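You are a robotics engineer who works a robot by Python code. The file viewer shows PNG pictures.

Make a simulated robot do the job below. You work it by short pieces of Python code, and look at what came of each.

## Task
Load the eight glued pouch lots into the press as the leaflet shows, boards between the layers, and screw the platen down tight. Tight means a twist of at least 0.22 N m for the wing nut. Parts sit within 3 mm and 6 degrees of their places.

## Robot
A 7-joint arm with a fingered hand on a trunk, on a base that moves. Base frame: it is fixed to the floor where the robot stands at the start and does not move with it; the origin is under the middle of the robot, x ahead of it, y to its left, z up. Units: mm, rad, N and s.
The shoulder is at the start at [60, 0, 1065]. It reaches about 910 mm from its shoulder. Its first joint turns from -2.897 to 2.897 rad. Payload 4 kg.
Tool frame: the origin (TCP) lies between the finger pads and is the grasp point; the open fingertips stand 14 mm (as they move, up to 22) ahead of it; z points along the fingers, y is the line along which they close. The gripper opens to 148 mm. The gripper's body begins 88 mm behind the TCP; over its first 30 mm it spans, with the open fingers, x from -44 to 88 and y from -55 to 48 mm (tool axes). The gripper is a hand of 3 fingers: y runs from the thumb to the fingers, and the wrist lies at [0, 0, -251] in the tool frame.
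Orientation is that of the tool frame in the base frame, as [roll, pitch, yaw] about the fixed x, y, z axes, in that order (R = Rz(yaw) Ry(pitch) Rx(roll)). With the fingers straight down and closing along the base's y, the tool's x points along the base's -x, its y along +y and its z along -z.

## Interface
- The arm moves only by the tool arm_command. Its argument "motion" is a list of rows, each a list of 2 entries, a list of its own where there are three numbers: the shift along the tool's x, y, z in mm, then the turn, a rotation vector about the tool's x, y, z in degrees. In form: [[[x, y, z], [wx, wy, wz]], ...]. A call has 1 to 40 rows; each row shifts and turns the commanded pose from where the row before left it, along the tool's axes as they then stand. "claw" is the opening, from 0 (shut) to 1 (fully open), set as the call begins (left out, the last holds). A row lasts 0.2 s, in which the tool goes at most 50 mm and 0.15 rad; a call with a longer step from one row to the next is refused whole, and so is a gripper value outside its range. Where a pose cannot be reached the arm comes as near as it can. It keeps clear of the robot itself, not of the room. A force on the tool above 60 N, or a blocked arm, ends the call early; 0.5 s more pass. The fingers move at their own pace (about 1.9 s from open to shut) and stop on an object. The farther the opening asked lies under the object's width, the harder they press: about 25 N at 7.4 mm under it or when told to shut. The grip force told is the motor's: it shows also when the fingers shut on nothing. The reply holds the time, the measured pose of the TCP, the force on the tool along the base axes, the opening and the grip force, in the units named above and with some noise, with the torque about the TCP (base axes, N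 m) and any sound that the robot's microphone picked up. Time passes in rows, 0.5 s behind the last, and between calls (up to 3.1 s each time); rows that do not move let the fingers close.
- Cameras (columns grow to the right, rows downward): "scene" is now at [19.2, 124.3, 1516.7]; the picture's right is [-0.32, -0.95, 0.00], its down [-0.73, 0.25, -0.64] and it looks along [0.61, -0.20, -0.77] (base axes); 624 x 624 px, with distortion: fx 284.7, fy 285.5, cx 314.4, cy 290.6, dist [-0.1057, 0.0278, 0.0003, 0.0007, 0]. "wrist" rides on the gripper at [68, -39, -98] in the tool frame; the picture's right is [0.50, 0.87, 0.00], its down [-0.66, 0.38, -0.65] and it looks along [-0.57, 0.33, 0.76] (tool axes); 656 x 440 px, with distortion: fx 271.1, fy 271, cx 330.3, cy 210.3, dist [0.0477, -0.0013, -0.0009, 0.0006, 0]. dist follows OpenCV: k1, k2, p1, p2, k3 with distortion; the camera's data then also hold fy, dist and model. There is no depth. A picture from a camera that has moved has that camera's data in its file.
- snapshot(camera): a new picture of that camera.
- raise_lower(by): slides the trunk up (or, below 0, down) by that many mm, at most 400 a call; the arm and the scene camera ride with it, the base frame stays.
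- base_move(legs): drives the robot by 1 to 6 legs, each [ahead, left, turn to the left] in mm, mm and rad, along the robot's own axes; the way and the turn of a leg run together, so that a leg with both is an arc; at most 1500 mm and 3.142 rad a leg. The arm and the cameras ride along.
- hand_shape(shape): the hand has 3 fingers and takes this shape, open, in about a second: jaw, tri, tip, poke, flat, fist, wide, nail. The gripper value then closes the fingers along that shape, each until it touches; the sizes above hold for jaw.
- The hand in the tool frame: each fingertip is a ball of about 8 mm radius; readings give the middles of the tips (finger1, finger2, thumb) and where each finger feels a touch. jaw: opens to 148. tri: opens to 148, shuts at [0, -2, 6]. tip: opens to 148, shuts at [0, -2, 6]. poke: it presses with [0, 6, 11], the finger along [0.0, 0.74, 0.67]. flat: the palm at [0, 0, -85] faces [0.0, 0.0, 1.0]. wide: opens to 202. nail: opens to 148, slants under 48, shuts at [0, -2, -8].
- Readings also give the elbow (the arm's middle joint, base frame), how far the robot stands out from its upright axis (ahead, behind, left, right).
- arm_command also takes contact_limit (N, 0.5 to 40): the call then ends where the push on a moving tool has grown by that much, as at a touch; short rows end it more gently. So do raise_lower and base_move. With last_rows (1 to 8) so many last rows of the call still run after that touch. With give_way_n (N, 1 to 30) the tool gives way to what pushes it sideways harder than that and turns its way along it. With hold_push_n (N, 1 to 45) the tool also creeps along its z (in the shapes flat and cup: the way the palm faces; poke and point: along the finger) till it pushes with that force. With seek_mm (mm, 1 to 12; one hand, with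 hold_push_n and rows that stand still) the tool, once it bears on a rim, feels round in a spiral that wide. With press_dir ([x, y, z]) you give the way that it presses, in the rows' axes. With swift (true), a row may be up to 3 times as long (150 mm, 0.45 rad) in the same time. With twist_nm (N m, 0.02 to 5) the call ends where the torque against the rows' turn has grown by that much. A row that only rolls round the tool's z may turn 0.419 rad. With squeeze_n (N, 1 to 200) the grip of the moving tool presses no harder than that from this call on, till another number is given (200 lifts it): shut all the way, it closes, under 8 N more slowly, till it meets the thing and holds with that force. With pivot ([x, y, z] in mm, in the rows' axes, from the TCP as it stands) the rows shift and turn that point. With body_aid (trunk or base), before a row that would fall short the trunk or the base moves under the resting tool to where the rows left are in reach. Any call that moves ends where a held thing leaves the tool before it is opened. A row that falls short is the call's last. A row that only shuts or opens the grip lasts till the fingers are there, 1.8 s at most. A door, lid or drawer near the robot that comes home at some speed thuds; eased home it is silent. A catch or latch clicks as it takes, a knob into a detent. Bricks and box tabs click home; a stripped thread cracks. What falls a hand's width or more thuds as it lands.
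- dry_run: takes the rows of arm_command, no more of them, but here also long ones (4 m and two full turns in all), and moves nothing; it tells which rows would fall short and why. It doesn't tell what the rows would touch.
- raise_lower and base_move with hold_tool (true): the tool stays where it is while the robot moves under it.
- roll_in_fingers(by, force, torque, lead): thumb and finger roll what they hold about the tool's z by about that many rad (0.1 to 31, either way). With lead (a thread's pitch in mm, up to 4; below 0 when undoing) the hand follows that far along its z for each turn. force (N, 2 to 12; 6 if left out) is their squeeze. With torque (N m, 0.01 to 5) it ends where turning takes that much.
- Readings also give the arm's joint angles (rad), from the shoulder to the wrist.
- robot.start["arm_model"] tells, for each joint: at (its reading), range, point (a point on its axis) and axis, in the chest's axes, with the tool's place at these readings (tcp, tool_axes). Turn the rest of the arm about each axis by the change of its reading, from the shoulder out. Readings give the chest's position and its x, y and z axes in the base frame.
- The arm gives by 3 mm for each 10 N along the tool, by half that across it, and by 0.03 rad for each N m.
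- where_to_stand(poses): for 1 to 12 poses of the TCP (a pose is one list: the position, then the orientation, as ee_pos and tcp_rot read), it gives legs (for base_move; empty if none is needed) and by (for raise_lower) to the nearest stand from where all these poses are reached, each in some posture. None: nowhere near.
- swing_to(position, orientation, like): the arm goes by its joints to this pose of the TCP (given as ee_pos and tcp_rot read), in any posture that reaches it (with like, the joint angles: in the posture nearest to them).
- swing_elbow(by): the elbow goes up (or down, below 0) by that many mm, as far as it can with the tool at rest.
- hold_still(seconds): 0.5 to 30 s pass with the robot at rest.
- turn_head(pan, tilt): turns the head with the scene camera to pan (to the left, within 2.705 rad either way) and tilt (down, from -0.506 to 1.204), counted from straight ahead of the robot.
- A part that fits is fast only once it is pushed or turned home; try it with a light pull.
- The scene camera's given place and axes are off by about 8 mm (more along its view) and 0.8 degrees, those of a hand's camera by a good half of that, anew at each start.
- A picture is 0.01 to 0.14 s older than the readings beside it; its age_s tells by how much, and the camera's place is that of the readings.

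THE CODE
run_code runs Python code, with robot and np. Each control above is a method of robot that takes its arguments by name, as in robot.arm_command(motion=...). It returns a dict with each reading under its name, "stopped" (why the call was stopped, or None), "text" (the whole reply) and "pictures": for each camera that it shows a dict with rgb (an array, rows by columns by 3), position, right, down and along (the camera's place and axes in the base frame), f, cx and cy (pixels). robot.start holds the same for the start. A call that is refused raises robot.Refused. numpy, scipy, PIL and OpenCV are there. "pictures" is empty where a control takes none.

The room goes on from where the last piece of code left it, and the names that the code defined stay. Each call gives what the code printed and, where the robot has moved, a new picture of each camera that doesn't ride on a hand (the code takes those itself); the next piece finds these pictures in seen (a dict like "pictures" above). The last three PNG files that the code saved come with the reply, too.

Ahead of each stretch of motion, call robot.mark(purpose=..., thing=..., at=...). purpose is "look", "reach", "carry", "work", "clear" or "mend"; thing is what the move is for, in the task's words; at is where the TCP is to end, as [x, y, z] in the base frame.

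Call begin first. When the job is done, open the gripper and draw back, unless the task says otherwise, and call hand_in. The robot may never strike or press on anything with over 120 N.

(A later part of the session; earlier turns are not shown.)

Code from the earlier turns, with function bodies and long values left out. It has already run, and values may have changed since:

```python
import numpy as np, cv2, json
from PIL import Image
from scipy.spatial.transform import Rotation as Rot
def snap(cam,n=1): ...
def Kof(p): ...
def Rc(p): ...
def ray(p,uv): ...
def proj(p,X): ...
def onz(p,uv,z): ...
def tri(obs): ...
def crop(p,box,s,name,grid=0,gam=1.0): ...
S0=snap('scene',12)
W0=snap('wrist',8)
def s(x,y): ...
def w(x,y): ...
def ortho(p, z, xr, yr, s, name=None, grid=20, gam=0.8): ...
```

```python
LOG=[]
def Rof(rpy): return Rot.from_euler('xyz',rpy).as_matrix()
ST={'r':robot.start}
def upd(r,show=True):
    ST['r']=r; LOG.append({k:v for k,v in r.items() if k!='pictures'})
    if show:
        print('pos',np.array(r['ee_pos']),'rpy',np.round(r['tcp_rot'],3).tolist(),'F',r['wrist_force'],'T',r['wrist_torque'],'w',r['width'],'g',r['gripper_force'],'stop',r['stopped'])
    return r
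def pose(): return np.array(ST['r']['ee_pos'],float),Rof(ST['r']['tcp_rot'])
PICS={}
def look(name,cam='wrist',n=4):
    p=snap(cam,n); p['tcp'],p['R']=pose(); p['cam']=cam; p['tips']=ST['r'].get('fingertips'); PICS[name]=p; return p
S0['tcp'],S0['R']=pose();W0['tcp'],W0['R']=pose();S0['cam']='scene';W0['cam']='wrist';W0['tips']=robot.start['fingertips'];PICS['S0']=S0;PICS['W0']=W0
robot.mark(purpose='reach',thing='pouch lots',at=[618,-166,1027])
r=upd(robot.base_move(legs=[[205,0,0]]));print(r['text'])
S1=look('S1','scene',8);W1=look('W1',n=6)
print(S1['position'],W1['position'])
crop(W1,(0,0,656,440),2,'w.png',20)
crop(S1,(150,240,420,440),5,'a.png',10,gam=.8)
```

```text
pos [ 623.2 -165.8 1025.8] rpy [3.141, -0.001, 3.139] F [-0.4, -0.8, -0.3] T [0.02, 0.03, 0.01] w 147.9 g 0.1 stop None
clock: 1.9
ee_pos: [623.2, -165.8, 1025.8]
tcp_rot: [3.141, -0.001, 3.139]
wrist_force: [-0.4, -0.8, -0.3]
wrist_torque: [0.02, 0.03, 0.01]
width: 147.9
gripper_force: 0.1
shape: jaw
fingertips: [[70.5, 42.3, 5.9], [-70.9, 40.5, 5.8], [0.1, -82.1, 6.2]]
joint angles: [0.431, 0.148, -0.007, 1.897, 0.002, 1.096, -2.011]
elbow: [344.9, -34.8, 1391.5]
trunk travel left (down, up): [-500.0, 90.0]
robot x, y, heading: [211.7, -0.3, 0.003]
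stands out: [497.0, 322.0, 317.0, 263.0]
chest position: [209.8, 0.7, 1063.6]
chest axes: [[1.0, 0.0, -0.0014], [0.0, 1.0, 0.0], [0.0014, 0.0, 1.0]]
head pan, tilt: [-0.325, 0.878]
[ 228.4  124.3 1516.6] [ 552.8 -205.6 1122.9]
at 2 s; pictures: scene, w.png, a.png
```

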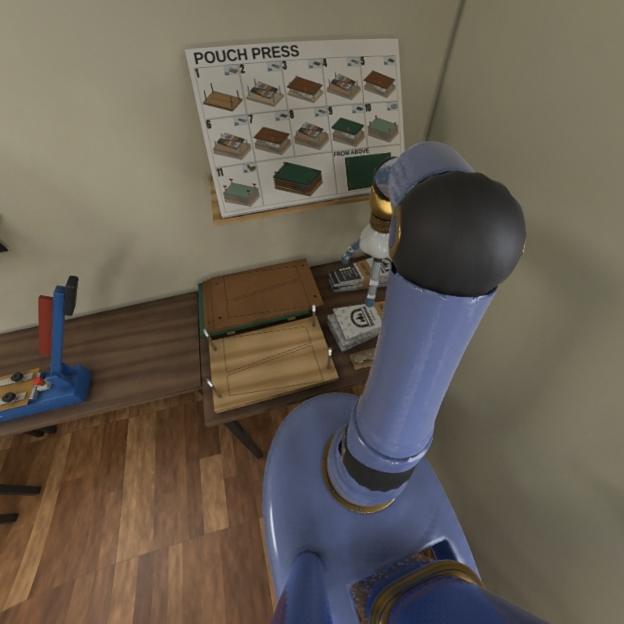

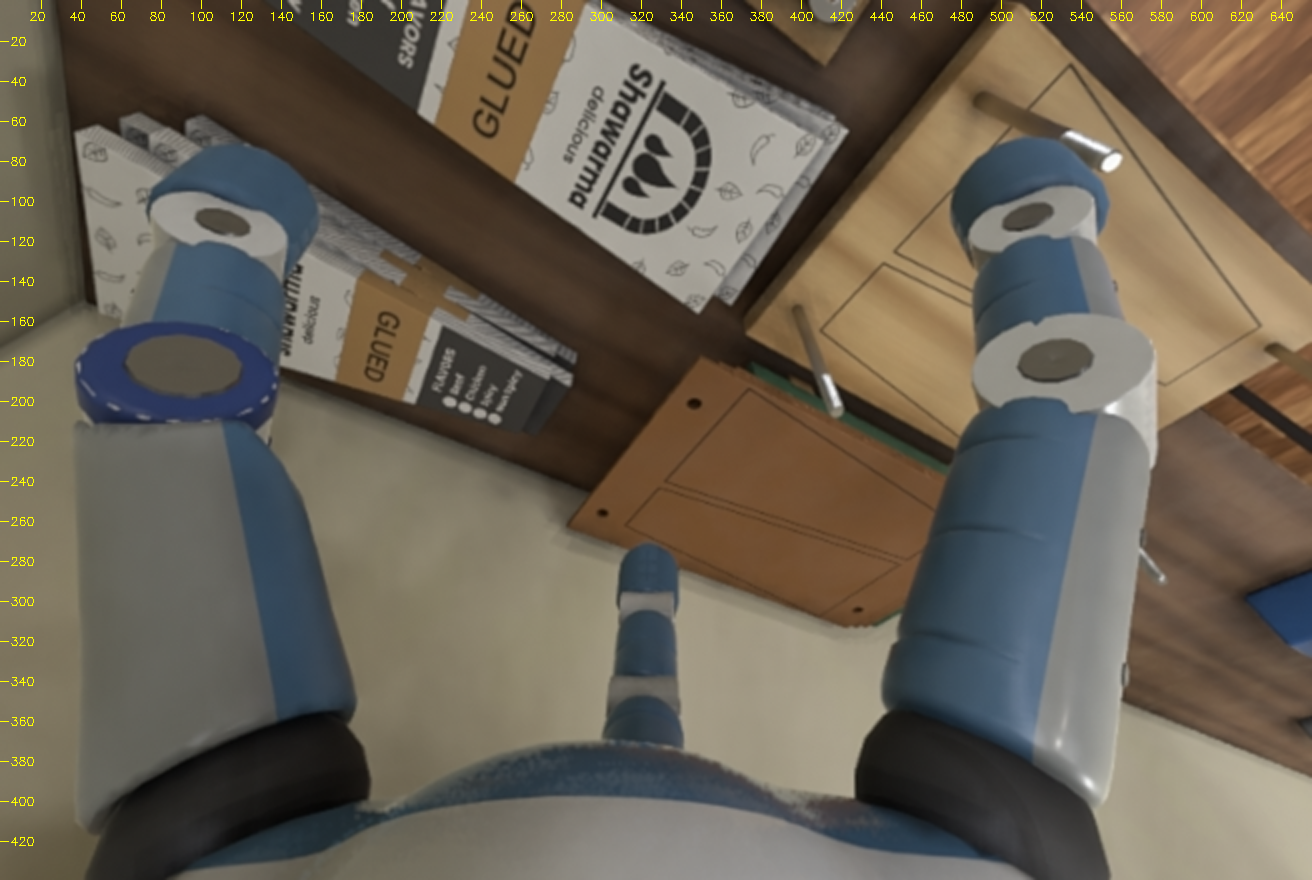

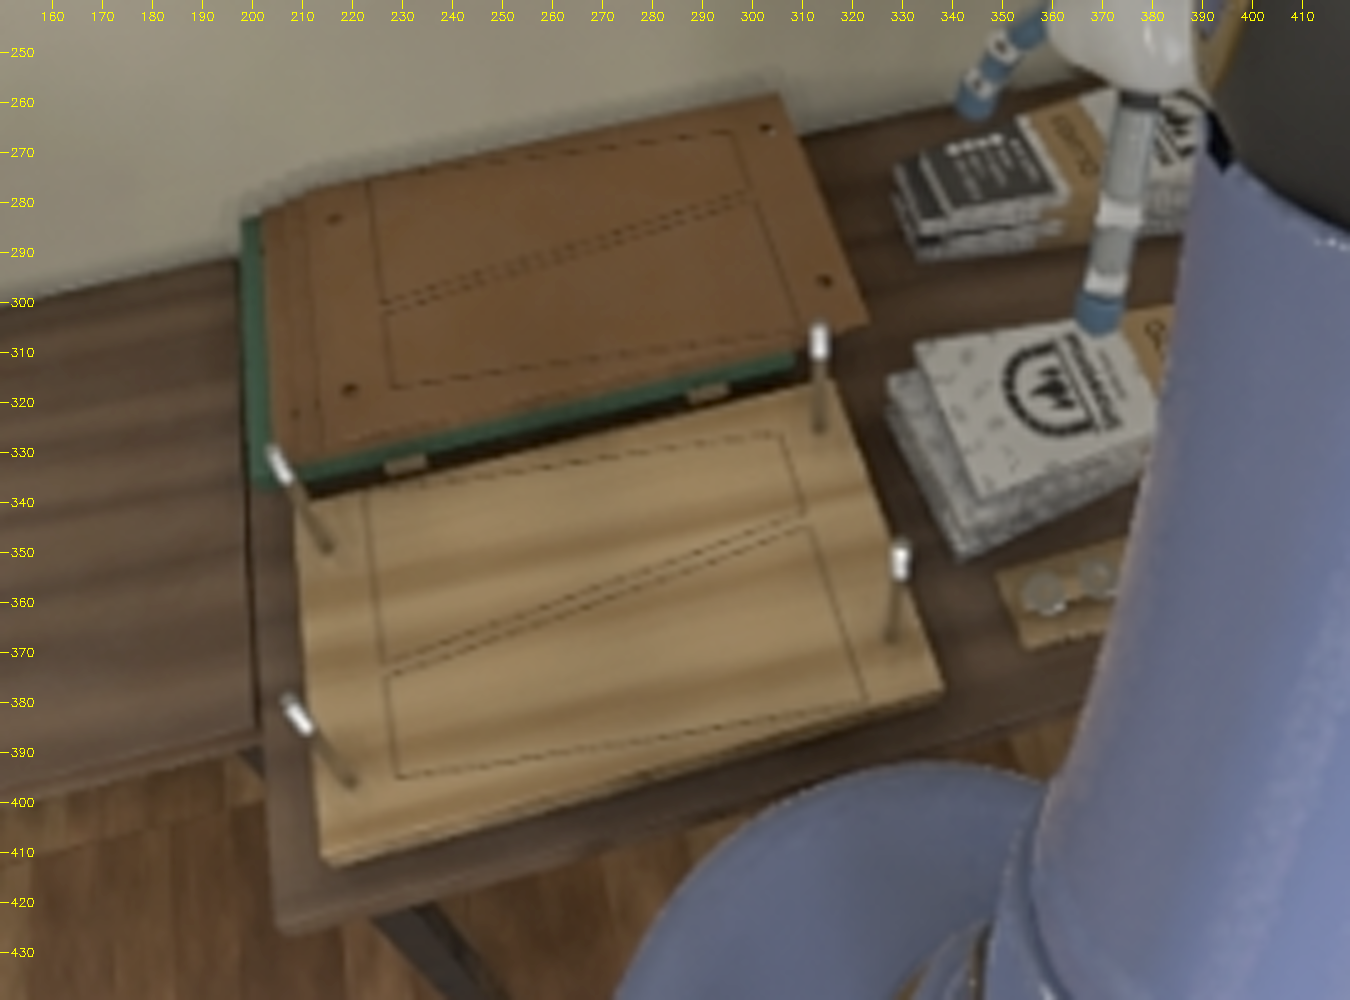

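```python
crop(S1,(190,55,410,215),6,'leaf.png',gam=.8)
for i in range(4):
    r=robot.snapshot(camera='wrist');p=r['pictures']['wrist'];print(p['position'],p['along'].tolist(),p['right'].tolist())
print(r['text'],r['taken'])
for i in range(2):
    p=robot.snapshot(camera='scene')['pictures']['scene'];print(p['position'],p['along'].tolist(),p['right'].tolist())
print(W1['along'].tolist(),W1['right'].tolist())
```

```text
[ 552.8 -205.6 1122.9] [0.5639, 0.3279, -0.7579] [-0.5016, 0.8651, 0.0011]
[ 552.8 -205.6 1122.9] [0.5639, 0.3279, -0.7579] [-0.5016, 0.8651, 0.0011]
[ 552.8 -205.6 1122.9] [0.5639, 0.3279, -0.7579] [-0.5016, 0.8651, 0.0011]
[ 552.8 -205.6 1122.9] [0.5639, 0.3279, -0.7579] [-0.5016, 0.8651, 0.0011]
taken 
[ 228.4  124.3 1516.6] [0.6046, -0.2042, -0.7699] [-0.3194, -0.9476, 0.0005]
[ 228.4  124.3 1516.6] [0.6046, -0.2042, -0.7699] [-0.3194, -0.9476, 0.0005]
[0.5639, 0.3279, -0.7579] [-0.5016, 0.8651, 0.0011]
at 2 s; pictures: leaf.png
```

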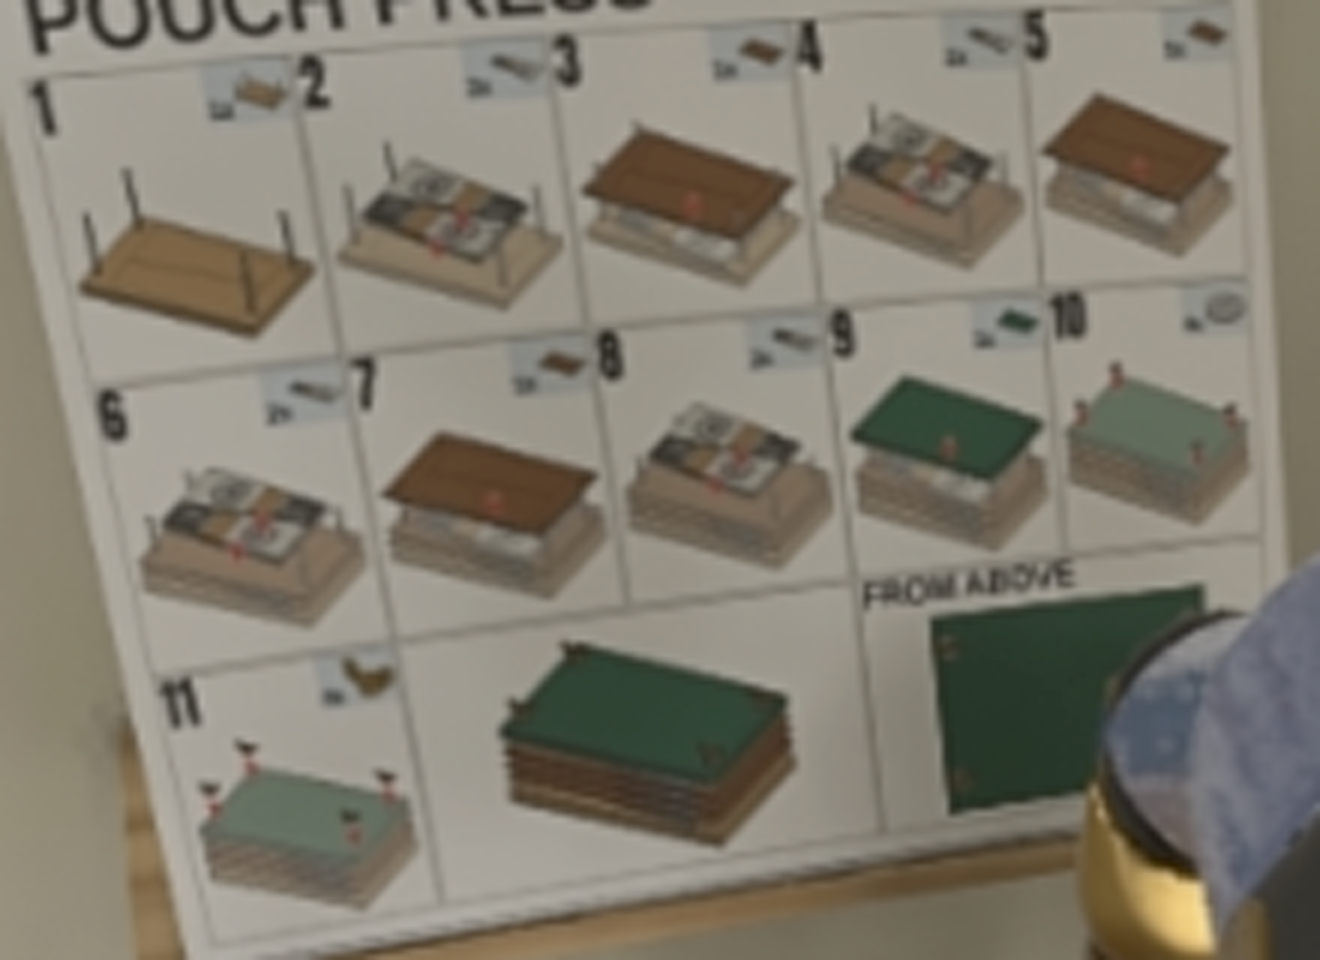

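```python
from scipy.optimize import least_squares
def w1(x,y): return (x/2-.25,y/2-.25)
def w0c(x,y): return (50+x/3-1/3,y/3-1/3)
def s0c(x,y): return (185+x/6-5/12,205+y/6-5/12)
def s1c(x,y): return (150+x/5-.4,240+y/5-.4)
OBS={
'oFR':{'W0':w0c(1045,551),'W1':w1(1071,65),'S0':s0c(694,680),'S1':s1c(866,699)},
'oFRb':{'W0':w0c(916,688),'W1':w1(895,252),'S1':s1c(809,528)},
'oBRf':{'W0':w0c(908,698),'W1':w1(884,264),'S1':s1c(805,513)},
'oBR':{'W0':w0c(854,752),'W1':w1(822,330),'S0':s0c(616,434),'S1':s1c(779,433)},
'oFL':{'W1':w1(1261,326),'S0':s0c(208,752),'S1':s1c(397,777)},
'hFR':{'W0':w0c(713,833),'W1':w1(694,403),'S0':s0c(668,291),'S1':s1c(825,281)},
'hBR':{'W0':w0c(626,935),'W1':w1(602,513),'S0':s0c(616,148),'S1':s1c(766,128)},
'hBL':{'W0':w0c(961,1029),'W1':w1(858,610),'S0':s0c(158,236),'S1':s1c(335,218)},
'hFL':{'W0':w0c(1075,957),'S0':s0c(171,390),'S1':s1c(350,389)},
'bBR':{'W0':w0c(586,945),'W1':w1(567,524),'S0':s0c(633,118),'S1':s1c(779,94)},
'rFR':{'W0':w0c(996,735),'W1':w1(1110,160),'S0':s0c(720,490),'S1':s1c(900,543)},
'rBR':{'W1':w1(837,412),'S0':s0c(652,298),'S1':s1c(820,327)},
'lotB':{'W0':w0c(698,760),'W1':w1(698,313),'S0':s0c(760,345),'S1':s1c(914,343)},
'lotF':{'W1':w1(848,131),'S0':s0c(823,482),'S1':s1c(984,495)},
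'baseBR':{'W0':w0c(772,752),'W1':w1(746,329),'S0':s0c(678,391),'S1':s1c(832,380)},
}
CAL={'wrist':np.zeros(6),'scene':np.zeros(6)}
def cal(p,c=None):
    c=CAL[p['cam']] if c is None else c
    R=Rc(p);q=dict(p);q['position']=p['position']+R@c[:3]
    R2=R@Rot.from_rotvec(np.radians(c[3:])).as_matrix()
    q['right'],q['down'],q['along']=R2.T
    return q
def ba(OBS,show=True):
    names=list(OBS)
    X0=np.array([tri([(cal(PICS[k]),uv) for k,uv in OBS[n].items()])[0] for n in names])
    def res(x):
        cs={'wrist':x[:6],'scene':x[6:12]};X=x[12:].reshape(-1,3)
        Q={k:cal(PICS[k],cs[PICS[k]['cam']]) for k in {k for n in names for k in OBS[n]}}
        r=[(proj(Q[k],X[i])[0]-uv)/.4 for i,n in enumerate(names) for k,uv in OBS[n].items()]
        return np.r_[np.concatenate(r),x[:3]/3,x[3:6]/.3,x[6:9]/6,x[9:12]/.5]
    o=least_squares(res,np.r_[CAL['wrist'],CAL['scene'],X0.ravel()],loss='soft_l1')
    C=np.linalg.inv(o.jac.T@o.jac);sd=np.sqrt(np.diag(C))
    CAL['wrist']=o.x[:6];CAL['scene']=o.x[6:12]
    print('wrist',o.x[:6],sd[:6]);print('scene',o.x[6:12],sd[6:12])
    P={}
    for i,n in enumerate(names):
        X=o.x[12+3*i:15+3*i];P[n]=X
        if show: print(n,X,sd[12+3*i:15+3*i],{k:round(float(np.linalg.norm(proj(cal(PICS[k]),X)[0]-uv)),1) for k,uv in OBS[n].items()})
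    return P
PT=ba(OBS)
```

```text
wrist [ 1.1  -0.5   1.92  0.2  -0.34  0.78] [3.19 2.99 3.64 0.25 0.32 0.26]
scene [ 7.97 -8.58 -5.19 -0.46  0.32 -0.4 ] [5.   5.11 4.53 0.28 0.35 0.28]
oFR [495.46  -3.9  797.15] [3.45 4.21 3.74] {'W0': 0.1, 'W1': 0.2, 'S0': 0.3, 'S1': 0.2}
oFRb [604.6   -7.82 796.22] [3.42 4.27 3.88] {'W0': 0.1, 'W1': 0.1, 'S1': 0.6}
oBRf [613.46  -8.02 796.43] [3.42 4.28 3.92] {'W0': 0.2, 'W1': 0.1, 'S1': 0.3}
oBR [669.08 -10.61 796.17] [3.42 4.29 3.99] {'W0': 0.3, 'W1': 0.2, 'S0': 0.5, 'S1': 0.1}
oFL [530.73 240.89 794.68] [3.59 4.47 4.83] {'W1': 0.1, 'S0': 0.3, 'S1': 0.1}
hFR [748.91 -65.82 822.88] [3.47 4.16 3.99] {'W0': 0.2, 'W1': 0.2, 'S0': 0.2, 'S1': 0.5}
hBR [890.15 -70.82 821.35] [3.83 4.22 4.27] {'W0': 0.1, 'W1': 0.3, 'S0': 0.1, 'S1': 0.2}
hBL [900.83 223.53 820.74] [3.85 4.49 5.05] {'W0': 0.3, 'W1': 0.2, 'S0': 0.1, 'S1': 0.3}
hFL [762.99 229.23 820.1 ] [3.87 4.45 5.09] {'W0': 0.0, 'S0': 0.2, 'S1': 0.1}
bBR [921.04 -90.16 818.82] [4.04 4.23 4.38] {'W0': 0.2, 'W1': 0.3, 'S0': 0.0, 'S1': 0.3}
rFR [525.98 -29.87 903.22] [3.35 3.77 3.6 ] {'W0': 0.3, 'W1': 0.2, 'S0': 0.1, 'S1': 0.4}
rBR [665.54 -34.32 901.85] [3.36 3.9  3.82] {'W1': 0.3, 'S0': 0.5, 'S1': 0.9}
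lotB [ 685.39 -102.03  826.7 ] [3.41 4.11 3.94] {'W0': 0.4, 'W1': 0.3, 'S0': 0.1, 'S1': 0.2}
lotF [565.9  -96.92 842.05] [3.35 4.08 4.13] {'W1': 0.0, 'S0': 0.6, 'S1': 0.8}
baseBR [695.44 -54.33 793.26] [3.53 4.33 4.11] {'W0': 0.5, 'W1': 0.7, 'S0': 0.1, 'S1': 0.6}
at 2 s; pictures: none, as the robot has not moved
```

```python
from scipy.spatial.transform import Slerp
def Rz(d): return Rot.from_euler('z',d,degrees=True).as_matrix()
def Rx(d): return Rot.from_euler('x',d,degrees=True).as_matrix()
def Ry(d): return Rot.from_euler('y',d,degrees=True).as_matrix()
RD=np.array([[0,1,0],[1,0,0],[0,0,-1.]]).T   # down, tool y = +x
def Rdown(yaw): return Rz(yaw)@RD
# nominal wrist camera mount
a_=np.radians(-30);tl=np.arccos(0.7568)
al=np.array([-np.cos(a_)*np.sin(tl),-np.sin(a_)*np.sin(tl),np.cos(tl)]);rt=np.array([.5,np.sqrt(3)/2,0]);MR=np.array([rt,np.cross(al,rt),al]).T
MP=np.array([68.0,-39.2,-97.8])
def toolof(p):
    R=Rc(p)@MR.T; return p['position']-R@MP,R
def truepose(): return toolof(robot.snapshot(camera='wrist')['pictures']['wrist'])
def mkrows(p0,R0,wps,step=40,astep=7.5,blend=0):
    # wps: list of (pos,R[,step]); straight legs, corners rounded if blend
    P=[(p0,R0)]
    for wp in wps:
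        p1,R1=np.array(wp[0],float),(wp[1] if wp[1] is not None else P[-1][1]); st=wp[2] if len(wp)>2 else step
        pa,Ra=P[-1]; rv=Rot.from_matrix(Ra.T@R1).as_rotvec()
        n=max(1,int(np.ceil(max(np.linalg.norm(p1-pa)/st,np.degrees(np.linalg.norm(rv))/astep)-1e-6)))
        for i in range(1,n+1): P.append((pa+(p1-pa)*i/n,Ra@Rot.from_rotvec(rv*i/n).as_matrix()))
    for _ in range(blend):
        Q=list(P)
        for i in range(1,len(P)-1): Q[i]=((P[i-1][0]+2*P[i][0]+P[i+1][0])/4,P[i][1])
        P=Q
    return [[(Ra.T@(pb-pa)).round(3).tolist(),Rot.from_matrix(Ra.T@Rb).as_rotvec(degrees=True).round(4).tolist()] for (pa,Ra),(pb,Rb) in zip(P[:-1],P[1:])]
Z=[[0,0,0],[0,0,0]]
def go(wps,step=40,astep=7.5,blend=0,pre=0,post=0,dry=False,show=True,start=None,**kw):
    p0,R0=truepose() if start is None else start
    rows=[Z]*pre+mkrows(p0,R0,wps,step,astep,blend)+[Z]*post
    if dry: r=robot.dry_run(motion=rows);print(r['text']);return r
    r=upd(robot.arm_command(motion=rows,**kw),show)
    p,R=truepose();Rt=[w_[1] for w_ in wps if w_[1] is not None];Rt=Rt[-1] if Rt else R0
    if show: print('  true',p,'err',p-np.array(wps[-1][0]),Rot.from_matrix(R@Rt.T).as_rotvec(degrees=True),'rows',len(rows))
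    return r
def look(name,cam='wrist',n=4):
    p=snap(cam,n); p['tcp'],p['R']=truepose(); p['cam']=cam; p['tips']=ST['r'].get('fingertips'); PICS[name]=p; return p
print(truepose(),toolof(W0))
robot.mark(purpose='reach',thing='pouch lot 1',at=[628,-205,925])
r=go([([628,-205,925],Rdown(0))],post=1)
print(r['joint angles'],r['chest position'])
W2=look('W2',n=6);S2=look('S2','scene',4)
crop(W2,(0,0,656,440),2,'w.png',20)
```

```text
(array([ 620.53, -166.27, 1024.97]), array([[-1., -0., -0.],
       [-0.,  1.,  0.],
       [ 0.,  0., -1.]])) (array([ 412.97, -164.47, 1026.59]), array([[-1., -0.,  0.],
       [-0.,  1., -0.],
       [-0., -0., -1.]]))
pos [ 627.6 -204.7  925.9] rpy [3.141, 0.0, 1.565] F [-0.4, 0.7, -0.2] T [-0.03, 0.0, 0.01] w 147.9 g 0.1 stop None
  true [ 627.28 -203.57  926.1 ] err [-0.72  1.43  1.1 ] [-0.04 -0.07 -0.29] rows 14
[0.318, 0.36, -0.237, 1.96, 0.113, 0.833, -0.611] [207.3, 0.5, 1064.4]
at 5 s; pictures: scene, w.png
```

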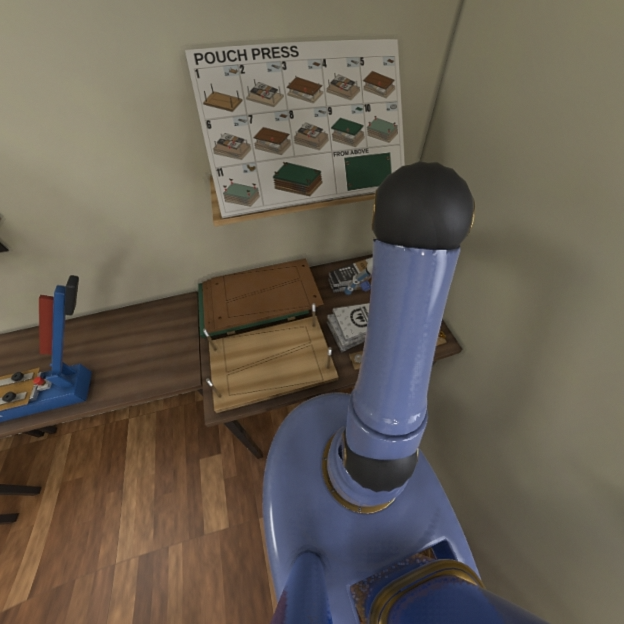

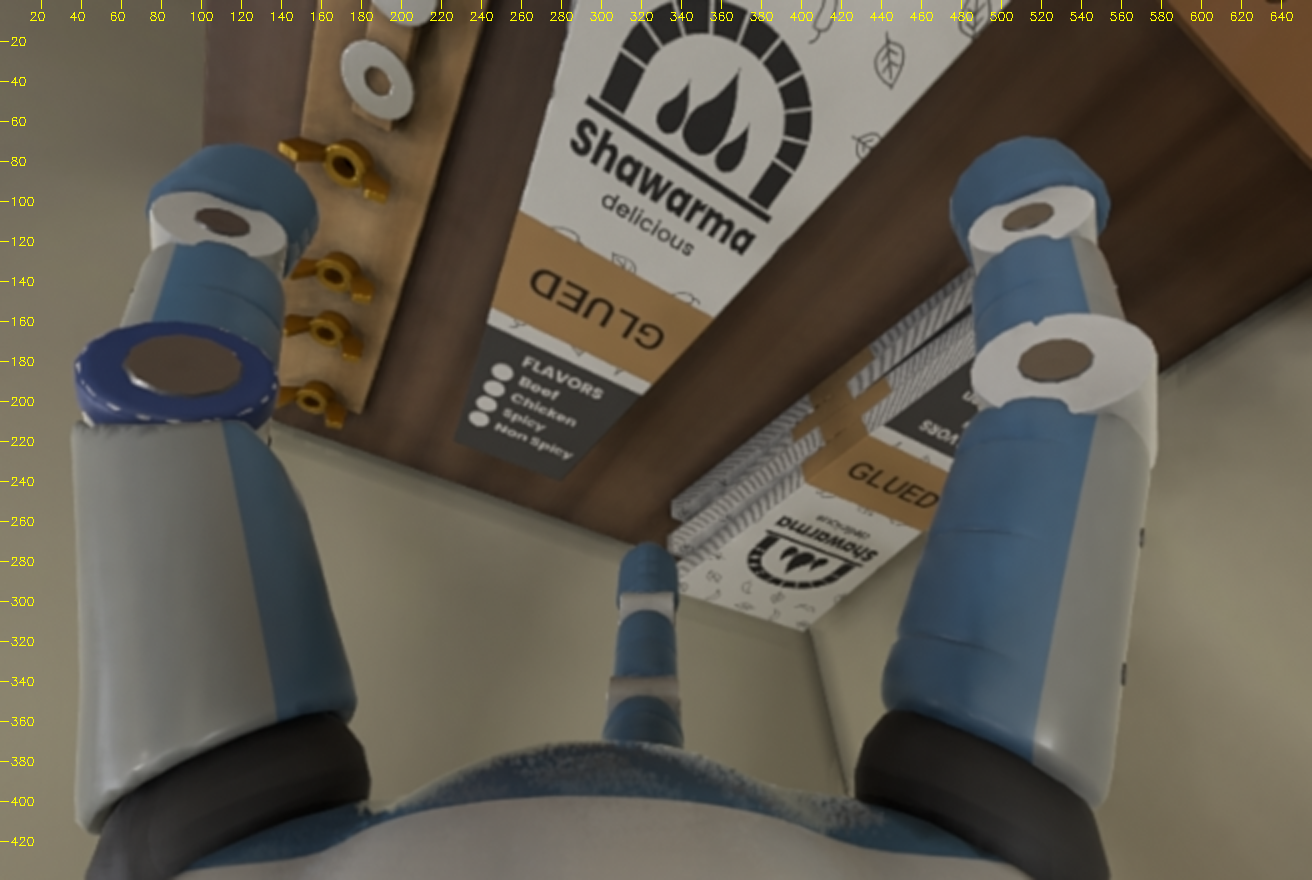

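```python
a=ortho(cal(W0),838,(540,720),(-360,-80),3);b=ortho(cal(W1),838,(540,720),(-360,-80),3);c=ortho(cal(W2),838,(540,720),(-360,-80),3)
Image.fromarray(np.vstack([np.hstack([a,b]),np.hstack([c,((b*.5+c*.5)).astype(np.uint8)])])).save('a.png')
def gray(o): return cv2.cvtColor(o,cv2.COLOR_RGB2GRAY).astype(np.float32)
def match(ref,others,z,xr,yr,poly=None,s=2,n=25,half=9,srch=10,thr=.8,blur=1.0):
    A=cv2.GaussianBlur(gray(ortho(cal(PICS[ref]),z,xr,yr,s,grid=0)),(0,0),blur*s)
    m=np.zeros(A.shape,np.uint8)
    if poly is None: m[:]=255
    else: cv2.fillPoly(m,[np.array([[(yr[1]-y)*s,(xr[1]-x)*s] for x,y in poly],np.int32)],255)
    H=half*s;S_=srch*s;m[:H+S_]=0;m[-H-S_-1:]=0;m[:,:H+S_]=0;m[:,-H-S_-1:]=0
    cs=cv2.goodFeaturesToTrack(A,n,.05,8*s,mask=m,blockSize=5*s).reshape(-1,2).astype(int)
    B={k:cv2.GaussianBlur(gray(ortho(cal(PICS[k]),z,xr,yr,s,grid=0)),(0,0),blur*s) for k in others}
    out=[]
    for u,v in cs:
        o={ref:proj(cal(PICS[ref]),[xr[1]-v/s,yr[1]-u/s,z])[0]}
        T=A[v-H:v+H+1,u-H:u+H+1]
        for k in others:
            I=B[k][v-H-S_:v+H+S_+1,u-H-S_:u+H+S_+1]
            if I.min()<3: continue
            R=cv2.matchTemplate(I,T,cv2.TM_CCOEFF_NORMED);j,i=np.unravel_index(R.argmax(),R.shape)
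            if R[j,i]<thr or not(0<i<R.shape[1]-1 and 0<j<R.shape[0]-1): continue
            di=(R[j,i-1]-R[j,i+1])/(2*(R[j,i-1]-2*R[j,i]+R[j,i+1]));dj=(R[j-1,i]-R[j+1,i])/(2*(R[j-1,i]-2*R[j,i]+R[j+1,i]))
            o[k]=proj(cal(PICS[k]),[xr[1]-(v+j+dj-S_)/s,yr[1]-(u+i+di-S_)/s,z])[0]
        if len(o)>1: out.append(o)
    return out
M=match('W1',['W0','W2'],838,(540,720),(-360,-80),poly=[(585,-110),(672,-110),(652,-300),(605,-300)],thr=.85)
print([list(m) for m in M])
```

```text
[['W1', 'W0', 'W2'], ['W1', 'W0', 'W2'], ['W1', 'W0', 'W2'], ['W1', 'W0', 'W2'], ['W1', 'W0', 'W2'], ['W1', 'W0', 'W2'], ['W1', 'W0', 'W2'], ['W1', 'W0', 'W2'], ['W1', 'W0', 'W2'], ['W1', 'W0'], ['W1', 'W0'], ['W1', 'W0'], ['W1', 'W0', 'W2'], ['W1', 'W0', 'W2'], ['W1', 'W0'], ['W1', 'W0', 'W2'], ['W1', 'W0'], ['W1', 'W0', 'W2'], ['W1', 'W0', 'W2'], ['W1', 'W0', 'W2'], ['W1', 'W0', 'W2'], ['W1', 'W0', 'W2'], ['W1', 'W0', 'W2'], ['W1', 'W0', 'W2']]
at 5 s; pictures: a.png
```

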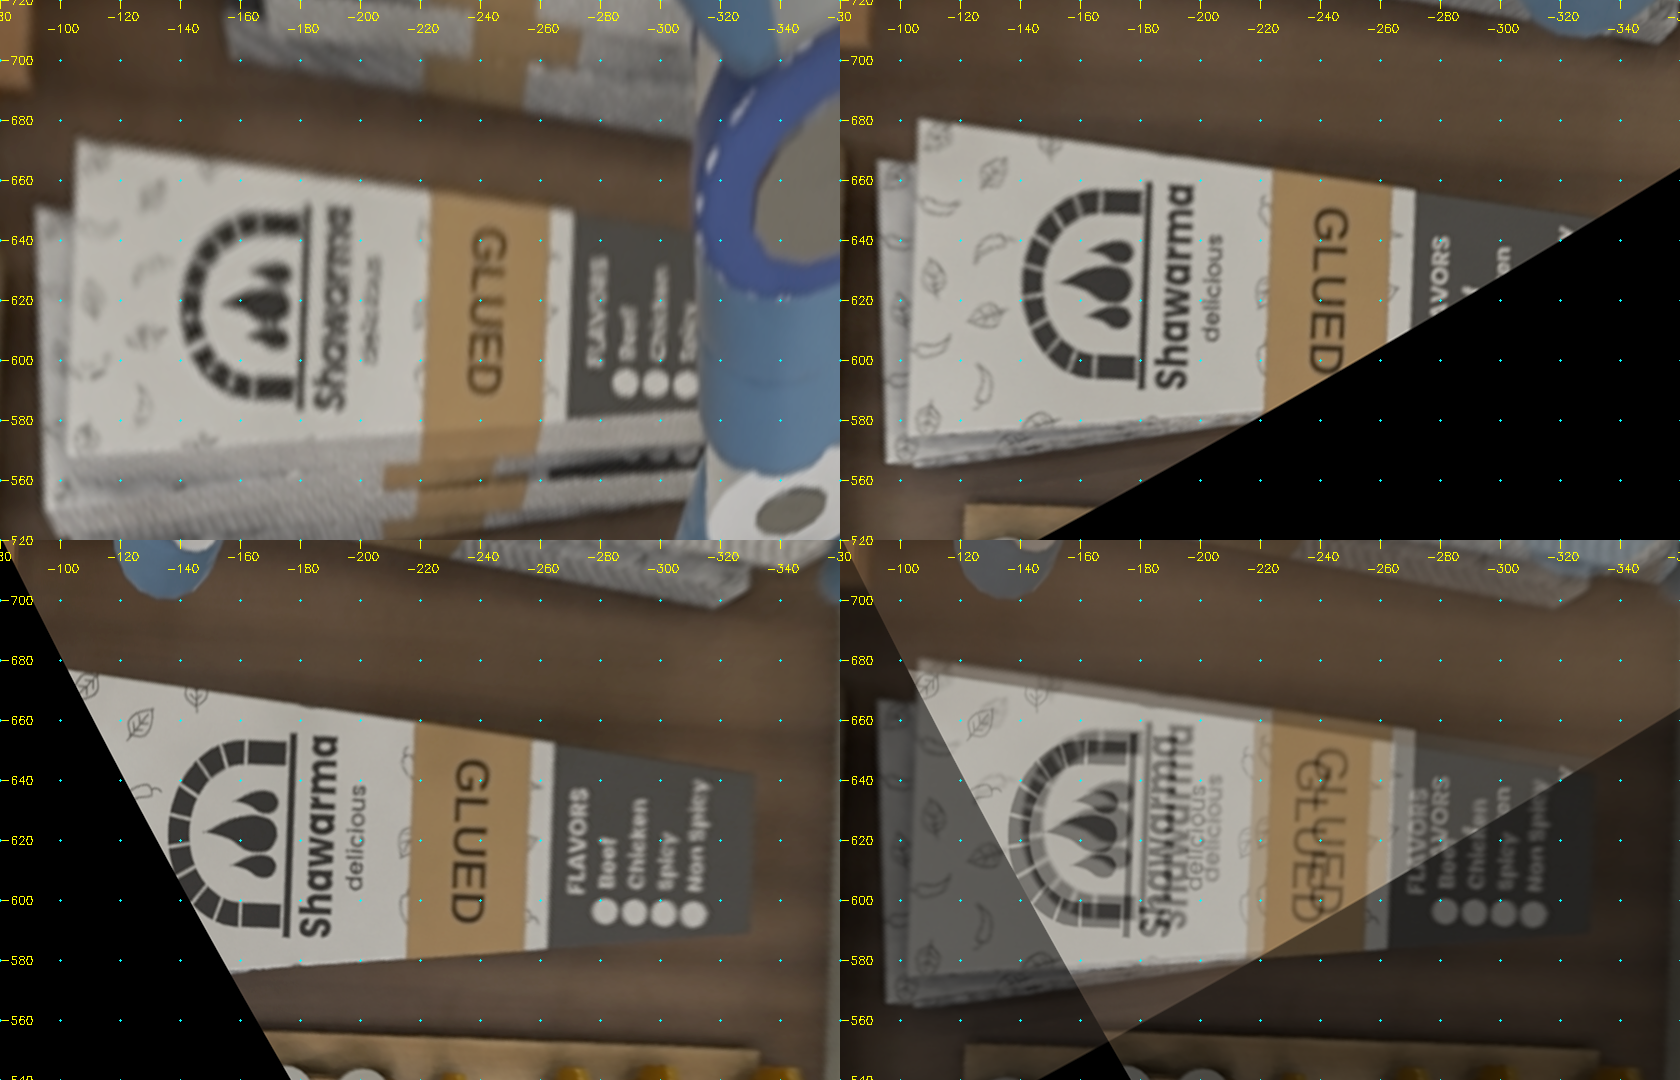

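```python
for i,m in enumerate(M): OBS['L%d'%i]=m
del OBS['lotF'],OBS['lotB']
OBS['wash4']={'W0':w0c(598,381),'W2':w1(378,81)}
OBS['nut1']={'W0':w0c(515,322),'W2':w1(344,165)}
OBS['nut2']={'W0':w0c(374,259),'W2':w1(336,275)}
OBS['nut3']={'W0':w0c(272,208),'W2':w1(326,333)}
OBS['nut4']={'W0':w0c(99,122),'W2':w1(312,401)}
OBS['stripBR']={'W2':w1(360,413),'W0':None};del OBS['stripBR']
PT=ba(OBS)
q=cal(W2);tp,R=W2['tcp'],W2['R']
im=crop(W2,(0,0,656,440),2,None)
for t in W2['tips']:
    X=tp+R@np.array(t)
    for qq,col in((W2,(255,0,0)),(q,(0,255,0))):
        d=X-qq['position'];d/=np.linalg.norm(d);e1=np.cross(d,[0,0,1]);e1/=np.linalg.norm(e1);e2=np.cross(d,e1)
        pts=proj(qq,[X+8*(np.cos(a)*e1+np.sin(a)*e2) for a in np.linspace(0,6.283,40)])
        cv2.polylines(im,[((pts+.25)*2*16).astype(np.int32)],True,col,1,cv2.LINE_AA,4)
Image.fromarray(im).save('w.png')
```

```text
wrist [ 4.01 -0.6   1.63 -0.04 -0.34  0.95] [0.78 2.14 2.47 0.12 0.14 0.12]
scene [ 7.65 -7.05 -4.86 -0.38  0.19 -0.16] [3.84 4.26 3.8  0.26 0.25 0.17]
oFR [495.16  -0.65 798.66] [0.53 0.64 3.41] {'W0': 0.2, 'W1': 0.2, 'S0': 0.4, 'S1': 0.2}
oFRb [604.08  -4.76 797.95] [0.62 0.8  3.52] {'W0': 0.1, 'W1': 0.1, 'S1': 0.5}
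oBRf [612.92  -5.01 798.23] [0.66 0.82 3.54] {'W0': 0.2, 'W1': 0.1, 'S1': 0.3}
oBR [668.34  -7.8  798.26] [0.84 0.83 3.62] {'W0': 0.4, 'W1': 0.2, 'S0': 0.4, 'S1': 0.1}
oFL [530.9  243.15 797.49] [0.68 1.61 3.81] {'W1': 0.1, 'S0': 0.4, 'S1': 0.1}
hFR [747.79 -63.16 824.94] [1.21 0.68 3.62] {'W0': 0.1, 'W1': 0.2, 'S0': 0.1, 'S1': 0.4}
hBR [888.6  -68.47 823.83] [2.22 0.81 3.88] {'W0': 0.2, 'W1': 0.3, 'S0': 0.1, 'S1': 0.2}
hBL [899.75 225.05 824.41] [1.84 1.66 3.94] {'W0': 0.3, 'W1': 0.2, 'S0': 0.2, 'S1': 0.3}
hFL [762.07 230.96 823.62] [1.9  1.7  4.03] {'W0': 0.0, 'S0': 0.2, 'S1': 0.2}
bBR [919.33 -87.83 821.36] [2.68 0.83 4.01] {'W0': 0.2, 'W1': 0.3, 'S0': 0.1, 'S1': 0.4}
rFR [525.3  -27.08 904.56] [0.35 0.52 3.3 ] {'W0': 0.2, 'W1': 0.1, 'S0': 0.2, 'S1': 0.4}
rBR [664.55 -31.71 903.43] [0.79 0.95 3.52] {'W1': 0.3, 'S0': 0.6, 'S1': 0.9}
baseBR [694.43 -51.54 795.38] [1.34 0.97 3.77] {'W0': 0.4, 'W1': 0.7, 'S0': 0.1, 'S1': 0.7}
L0 [ 619.86 -170.61  829.07] [0.35 0.27 3.41] {'W1': 0.1, 'W0': 0.1, 'W2': 0.0}
L1 [ 632.79 -171.7   828.78] [0.38 0.27 3.42] {'W1': 0.0, 'W0': 0.0, 'W2': 0.0}
L2 [ 603.79 -173.67  829.04] [0.34 0.27 3.38] {'W1': 0.1, 'W0': 0.1, 'W2': 0.1}
L3 [ 593.34 -183.49  829.24] [0.34 0.28 3.36] {'W1': 0.1, 'W0': 0.0, 'W2': 0.1}
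L4 [ 614.53 -192.34  829.22] [0.35 0.29 3.38] {'W1': 0.0, 'W0': 0.0, 'W2': 0.0}
L5 [ 625.39 -192.35  829.25] [0.37 0.3  3.4 ] {'W1': 0.1, 'W0': 0.1, 'W2': 0.1}
L6 [ 648.89 -175.86  828.74] [0.43 0.28 3.45] {'W1': 0.0, 'W0': 0.0, 'W2': 0.0}
L7 [ 659.2  -187.8   828.69] [0.47 0.31 3.45] {'W1': 0.0, 'W0': 0.1, 'W2': 0.1}
L8 [ 616.2  -160.72  829.11] [0.35 0.26 3.41] {'W1': 0.1, 'W0': 0.1, 'W2': 0.1}
L9 [ 622.9  -140.75  829.5 ] [0.63 0.44 3.53] {'W1': 0.0, 'W0': 0.1}
L10 [ 600.19 -160.3   829.15] [0.52 0.38 3.48] {'W1': 0.0, 'W0': 0.0}
L11 [ 642.25 -140.62  828.75] [0.74 0.46 3.58] {'W1': 0.0, 'W0': 0.0}
L12 [ 638.59 -161.95  828.76] [0.4  0.26 3.45] {'W1': 0.1, 'W0': 0.1, 'W2': 0.0}
L13 [ 627.65 -151.65  829.05] [0.37 0.25 3.44] {'W1': 0.1, 'W0': 0.1, 'W2': 0.0}
L14 [ 613.7  -142.69  829.04] [0.59 0.43 3.51] {'W1': 0.0, 'W0': 0.1}
L15 [ 653.58 -162.48  828.81] [0.46 0.27 3.48] {'W1': 0.1, 'W0': 0.0, 'W2': 0.0}
L16 [ 632.39 -140.65  828.83] [0.68 0.45 3.55] {'W1': 0.0, 'W0': 0.0}
L17 [ 643.02 -188.32  828.94] [0.41 0.3  3.43] {'W1': 0.1, 'W0': 0.1, 'W2': 0.0}
L18 [ 606.31 -186.13  829.14] [0.34 0.28 3.37] {'W1': 0.0, 'W0': 0.0, 'W2': 0.0}
L19 [ 657.06 -269.28  829.12] [0.48 0.45 3.4 ] {'W1': 0.2, 'W0': 0.0, 'W2': 0.1}
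L20 [ 648.08 -149.1   828.78] [0.46 0.26 3.5 ] {'W1': 0.2, 'W0': 0.2, 'W2': 0.2}
L21 [ 660.35 -177.94  828.68] [0.48 0.29 3.47] {'W1': 0.1, 'W0': 0.1, 'W2': 0.1}
L22 [ 598.49 -190.74  829.23] [0.34 0.29 3.36] {'W1': 0.1, 'W0': 0.0, 'W2': 0.1}
L23 [ 633.69 -187.23  829.15] [0.38 0.3  3.41] {'W1': 0.0, 'W0': 0.0, 'W2': 0.0}
wash4 [ 522.48 -217.18  787.49] [0.37 0.35 3.35] {'W0': 0.1, 'W2': 0.0}
nut1 [ 515.34 -253.84  786.53] [0.36 0.38 3.35] {'W0': 0.0, 'W2': 0.0}
nut2 [ 518.41 -306.13  785.7 ] [0.36 0.43 3.37] {'W0': 0.1, 'W2': 0.0}
nut3 [ 518.43 -340.48  786.1 ] [0.38 0.53 3.39] {'W0': 0.3, 'W2': 0.4}
nut4 [ 517.79 -390.87  786.47] [0.41 0.59 3.41] {'W0': 0.3, 'W2': 0.5}
at 5 s; pictures: w.png
```

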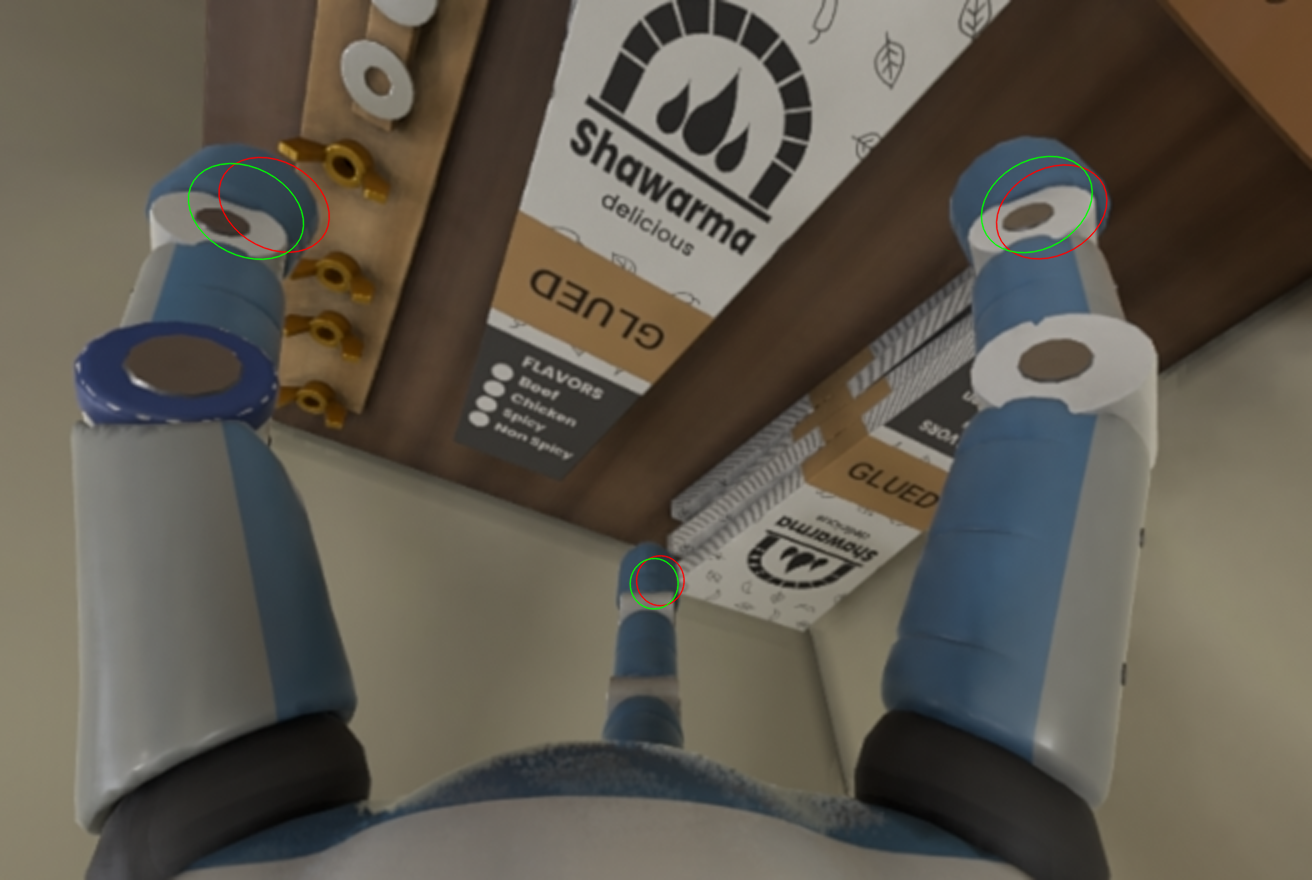

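```python
def bil(I,pts): 
    pts=np.asarray(pts,np.float32); return cv2.remap(I,pts[...,0].reshape(1,-1),pts[...,1].reshape(1,-1),cv2.INTER_CUBIC).reshape(pts.shape[:-1]+I.shape[2:])
def tipedge(p,c,r0,angs):
    I=p['f32'];Bm=(I[...,2]-I[...,0]).astype(np.float32)
    out=[]
    for a in np.radians(angs):
        d=np.array([np.cos(a),-np.sin(a)]);t=np.arange(r0*.6,r0*1.5,.1);v=bil(Bm,c+t[:,None]*d)
        g=-np.gradient(cv2.GaussianBlur(v.reshape(1,-1),(0,0),6).ravel());out.append(c+t[g.argmax()]*d)
    return np.array(out)
TE=[tipedge(W1,np.array([515.,103]),37,np.arange(30,200,10)),tipedge(W1,np.array([324.,287]),15,np.arange(10,175,10)),tipedge(W1,np.array([117.,106]),38,np.arange(-20,150,10))]
ims=[]
for e,box in zip(TE,[(460,50,570,160),(270,240,380,350),(60,50,170,160)]):
    c=crop(W1,box,4,None)
    for u in e: cv2.circle(c,tuple(int(x) for x in (u-box[:2]+.5)*4),2,(255,0,0),-1)
    ims.append(c)
Image.fromarray(np.hstack(ims)).save('a.png')
WN=dict(W1);WN['position']=MP;WN['right'],WN['down'],WN['along']=MR.T
for e,t in zip(TE,W1['tips']):
    q=cal(WN);d=ray(q,e);n=np.linalg.lstsq(d,np.ones(len(d)),rcond=None)[0];ang=np.arccos(1/np.linalg.norm(n));n/=np.linalg.norm(n)
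    D=(np.array(t)-q['position'])@n
    print(t,'centre',q['position']+D*n,'radius',D*np.sin(ang),'rms',np.std(np.arccos(d@n))*D)
```

```text
[70.5, 42.3, 5.9] centre [69.94 40.14  7.48] radius 10.669553757734679 rms 0.6210347182168464
[-70.9, 40.5, 5.8] centre [-70.17  38.04   8.5 ] radius 9.68765682285582 rms 0.1476075137762362
[0.1, -82.1, 6.2] centre [  1.38 -82.02   7.08] radius 9.777647183311409 rms 0.0997518325336407
at 5 s; pictures: a.png
```

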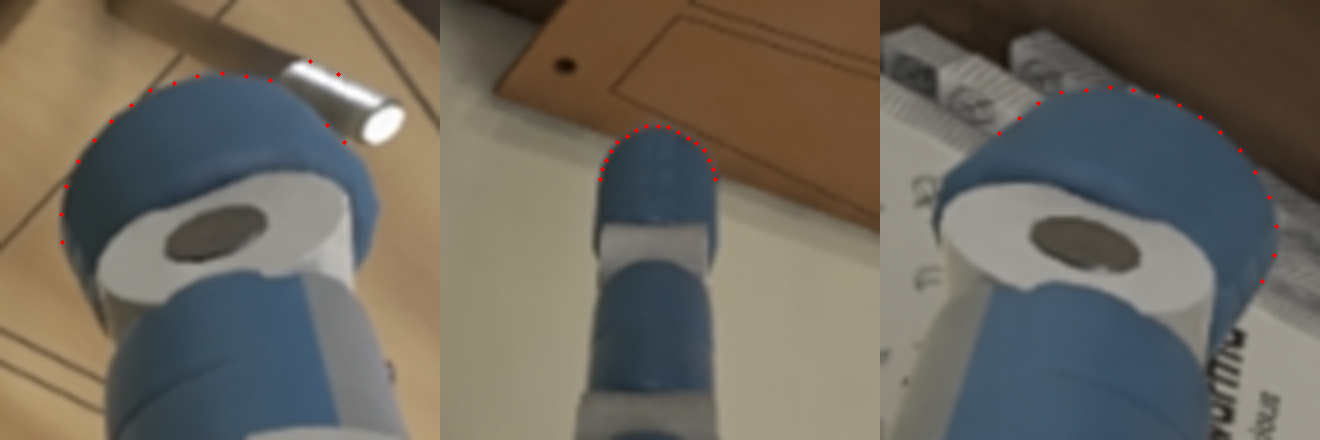

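```python
def edgepts(p,A,B,kind,srch=3,n=20,ch=None,margin=.08,sig=.7):
    # finds an edge or dark line near the 3D segment A-B; returns pixels, strengths. kind: 'dark','step'
    A=np.array(A,float);B=np.array(B,float);I=p['f32'] if 'f32' in p else p['rgb'].astype(np.float32)
    G=I.mean(2).astype(np.float32) if ch is None else (I@np.array(ch,np.float32)).astype(np.float32)
    out=[]
    for t in np.linspace(margin,1-margin,n):
        X=A+(B-A)*t;u=proj(p,[X,X+(B-A)*.01]);d=u[1]-u[0];d/=np.linalg.norm(d);nn=np.array([-d[1],d[0]])
        if not(4<u[0,0]<I.shape[1]-5 and 4<u[0,1]<I.shape[0]-5) or (X-p['position'])@p['along']<10: continue
        s_=np.arange(-srch-3,srch+3.01,.1);pts=u[0]+s_[:,None,None]*nn+np.arange(-2,2.1,1)[None,:,None]*d
        v=bil(G,pts).mean(1);v=cv2.GaussianBlur(v.reshape(1,-1),(0,0),sig*10,borderType=cv2.BORDER_REPLICATE).ravel()
        if kind=='dark': g=(np.roll(v,20)+np.roll(v,-20))/2-v-np.abs(np.roll(v,20)-np.roll(v,-20))/2
        elif kind=='step': g=np.abs(np.gradient(v))*10
        elif kind=='up': g=np.gradient(v)*10
        else: g=-np.gradient(v)*10
        g=g[30:-30];k=g.argmax()
        if 0<k<len(g)-1: out.append((*(u[0]+s_[30+k]*nn),g[k]))
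    return np.array(out).reshape(-1,3)
def fitline(P):
    P=np.array(P)[:,:2];best=None
    for i in range(len(P)):
        for j in range(i+2,len(P)):
            d=P[j]-P[i];d/=np.linalg.norm(d)+1e-9;e=np.abs((P-P[i])@[-d[1],d[0]]);sc=np.minimum(e,.7).sum()
            if best is None or sc<best[0]: best=(sc,e<.7)
    Q=P[best[1]];c=Q.mean(0);d=np.linalg.svd(Q-c)[2][0];return c,d,len(Q),len(P)
def inter(l1,l2):
    t=np.linalg.solve(np.c_[l1[1],-l2[1]],l2[0]-l1[0]);return l1[0]+t[0]*l1[1]
def quad(pics,C,z,kind,srch=4,minstr=2,**kw):
    L=[]
    for i in range(4):
        P=[]
        for k in (pics[i] if isinstance(pics[0],list) else pics):
            q=cal(PICS[k]);e=edgepts(q,[*C[i],z],[*C[(i+1)%4],z],kind,srch,**kw);e=e[e[:,2]>minstr]
            if len(e): P+=list(onz(q,e[:,:2],z))
        L.append(fitline(P))
    print([l[2:] for l in L])
    return np.array([inter(L[i-1],L[i]) for i in range(4)])
z1=829
c0=onz(cal(W1),[w1(698,313),w1(848,131)],z1)[:,:2];c1=onz(cal(W2),[w1(453,441),w1(563,479)],z1)[:,:2]
C=np.r_[c0,c1];print(C)
C=quad([['W1'],['W2'],['W2'],['W1','W2']],C,z1,'step',srch=2.5,minstr=1);print(C)
print('wide',np.linalg.norm(C[0]-C[1]),'narrow',np.linalg.norm(C[2]-C[3]),'len',np.linalg.norm((C[0]+C[1]-C[2]-C[3])/2))
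LOT1=C
zb=798
OF=np.array([PT['oFR'][:2],PT['oFRb'][:2],[587,241],PT['oFL'][:2]]);OB=np.array([PT['oBRf'][:2],PT['oBR'][:2],[705,237],[596,241]])
for nm,O in(('front',OF),('back',OB)):
    for pics in(['W0','W1'],['S1']):
        try:
            Q=quad(pics,O,zb,'dark',srch=1.5 if pics[0]=='S1' else 2,minstr=1.5);print(nm,pics,Q.ravel(),[round(np.linalg.norm(Q[i]-Q[i-1]),1) for i in range(4)])
        except Exception as e: print(nm,pics,e)
```

```text
[[ 683.88  -99.72]
 [ 565.83  -88.17]
 [ 591.8  -338.94]
 [ 648.36 -338.99]]
[(8, 12), (5, 6), (14, 17), (37, 40)]
[[ 684.46  -99.48]
 [ 568.88  -95.69]
 [ 592.83 -339.02]
 [ 648.11 -340.59]]
wide 115.63744247109396 narrow 55.30569852675113 len 242.30044152373242
[(28, 31), (24, 25), (18, 28), (36, 36)]
front ['W0', 'W1'] [494.88  -1.02 603.8   -5.79 587.9  239.69 531.35 241.4 ] [np.float64(245.2), np.float64(109.0), np.float64(246.0), np.float64(56.6)]
[(17, 20), (14, 15), (18, 20), (16, 17)]
front ['S1'] [493.85  -0.59 603.6   -5.36 586.28 241.71 530.66 243.73] [np.float64(247.1), np.float64(109.9), np.float64(247.7), np.float64(55.7)]
[(39, 40), (26, 26), (14, 19), (24, 26)]
back ['W0', 'W1'] [612.6   -6.   669.16  -8.97 706.11 234.11 596.98 237.77] [np.float64(244.3), np.float64(56.6), np.float64(245.9), np.float64(109.2)]
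[(20, 20), (3, 4), (19, 20), (7, 7)]
back ['S1'] [613.62  -4.52 671.35  -8.23 703.54 237.58 596.08 240.8 ] [np.float64(245.9), np.float64(57.8), np.float64(247.9), np.float64(107.5)]
at 5 s; pictures: none, as the robot has not moved
```

```python
C=np.array([[684.5,-99.5],[575,-96],[592.8,-339],[648.1,-340.6]])
C=quad([['W1'],['W2'],['W2'],['W1','W2']],C,z1,'step',srch=2,minstr=1);print(C.ravel())
def frame(C):
    a=(C[0]+C[1])/2;b=(C[2]+C[3])/2;d=a-b
    return (a+b)/2,np.degrees(np.arctan2(d[1],d[0])),np.linalg.norm(d),np.linalg.norm(C[0]-C[1]),np.linalg.norm(C[2]-C[3])
print(frame(C));LOT1=C
def grip_for(c,ang):
    # c: lot centre, ang: direction of its wide end. Two fingers on the far (+x) side
    u=np.array([np.cos(np.radians(ang)),np.sin(np.radians(ang))]);com=np.array(c)+13.2*u
    yaw=(ang-90-6.28) if u[1]>0 else (ang+90+6.28)
    n=np.array([np.cos(np.radians(yaw)),np.sin(np.radians(yaw))])
    return com+16.5*n,yaw
c,ang=frame(C)[:2];g,yaw=grip_for(c,ang);print(g,yaw)
robot.mark(purpose='reach',thing='pouch lot 1',at=[*g,835])
r=go([([*g,860],Rdown(yaw)),([*g,835],None,13)],post=1)
W3=look('W3');crop(W3,(0,0,656,440),1.5,'a.png')
```

```text
[(20, 20), (13, 14), (13, 15), (35, 40)]
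[ 684.37  -99.62  575.01  -95.35  590.94 -338.89  648.21 -340.71]
(array([ 624.63, -218.64]), np.float64(87.60974568304113), np.float64(242.525485008551), np.float64(109.4367999498925), np.float64(57.307313516168776))
[ 641.49 -207.94] -8.670254316958875
pos [ 643.2 -209.4  834.6] rpy [3.141, 0.0, 1.427] F [-0.4, -0.5, 0.6] T [0.04, -0.01, 0.02] w 147.9 g 0.0 stop None
  true [ 642.53 -209.1   834.46] err [ 1.04 -1.15 -0.54] [ 0.04 -0.02  0.55] rows 5
at 6 s; pictures: scene, a.png
```

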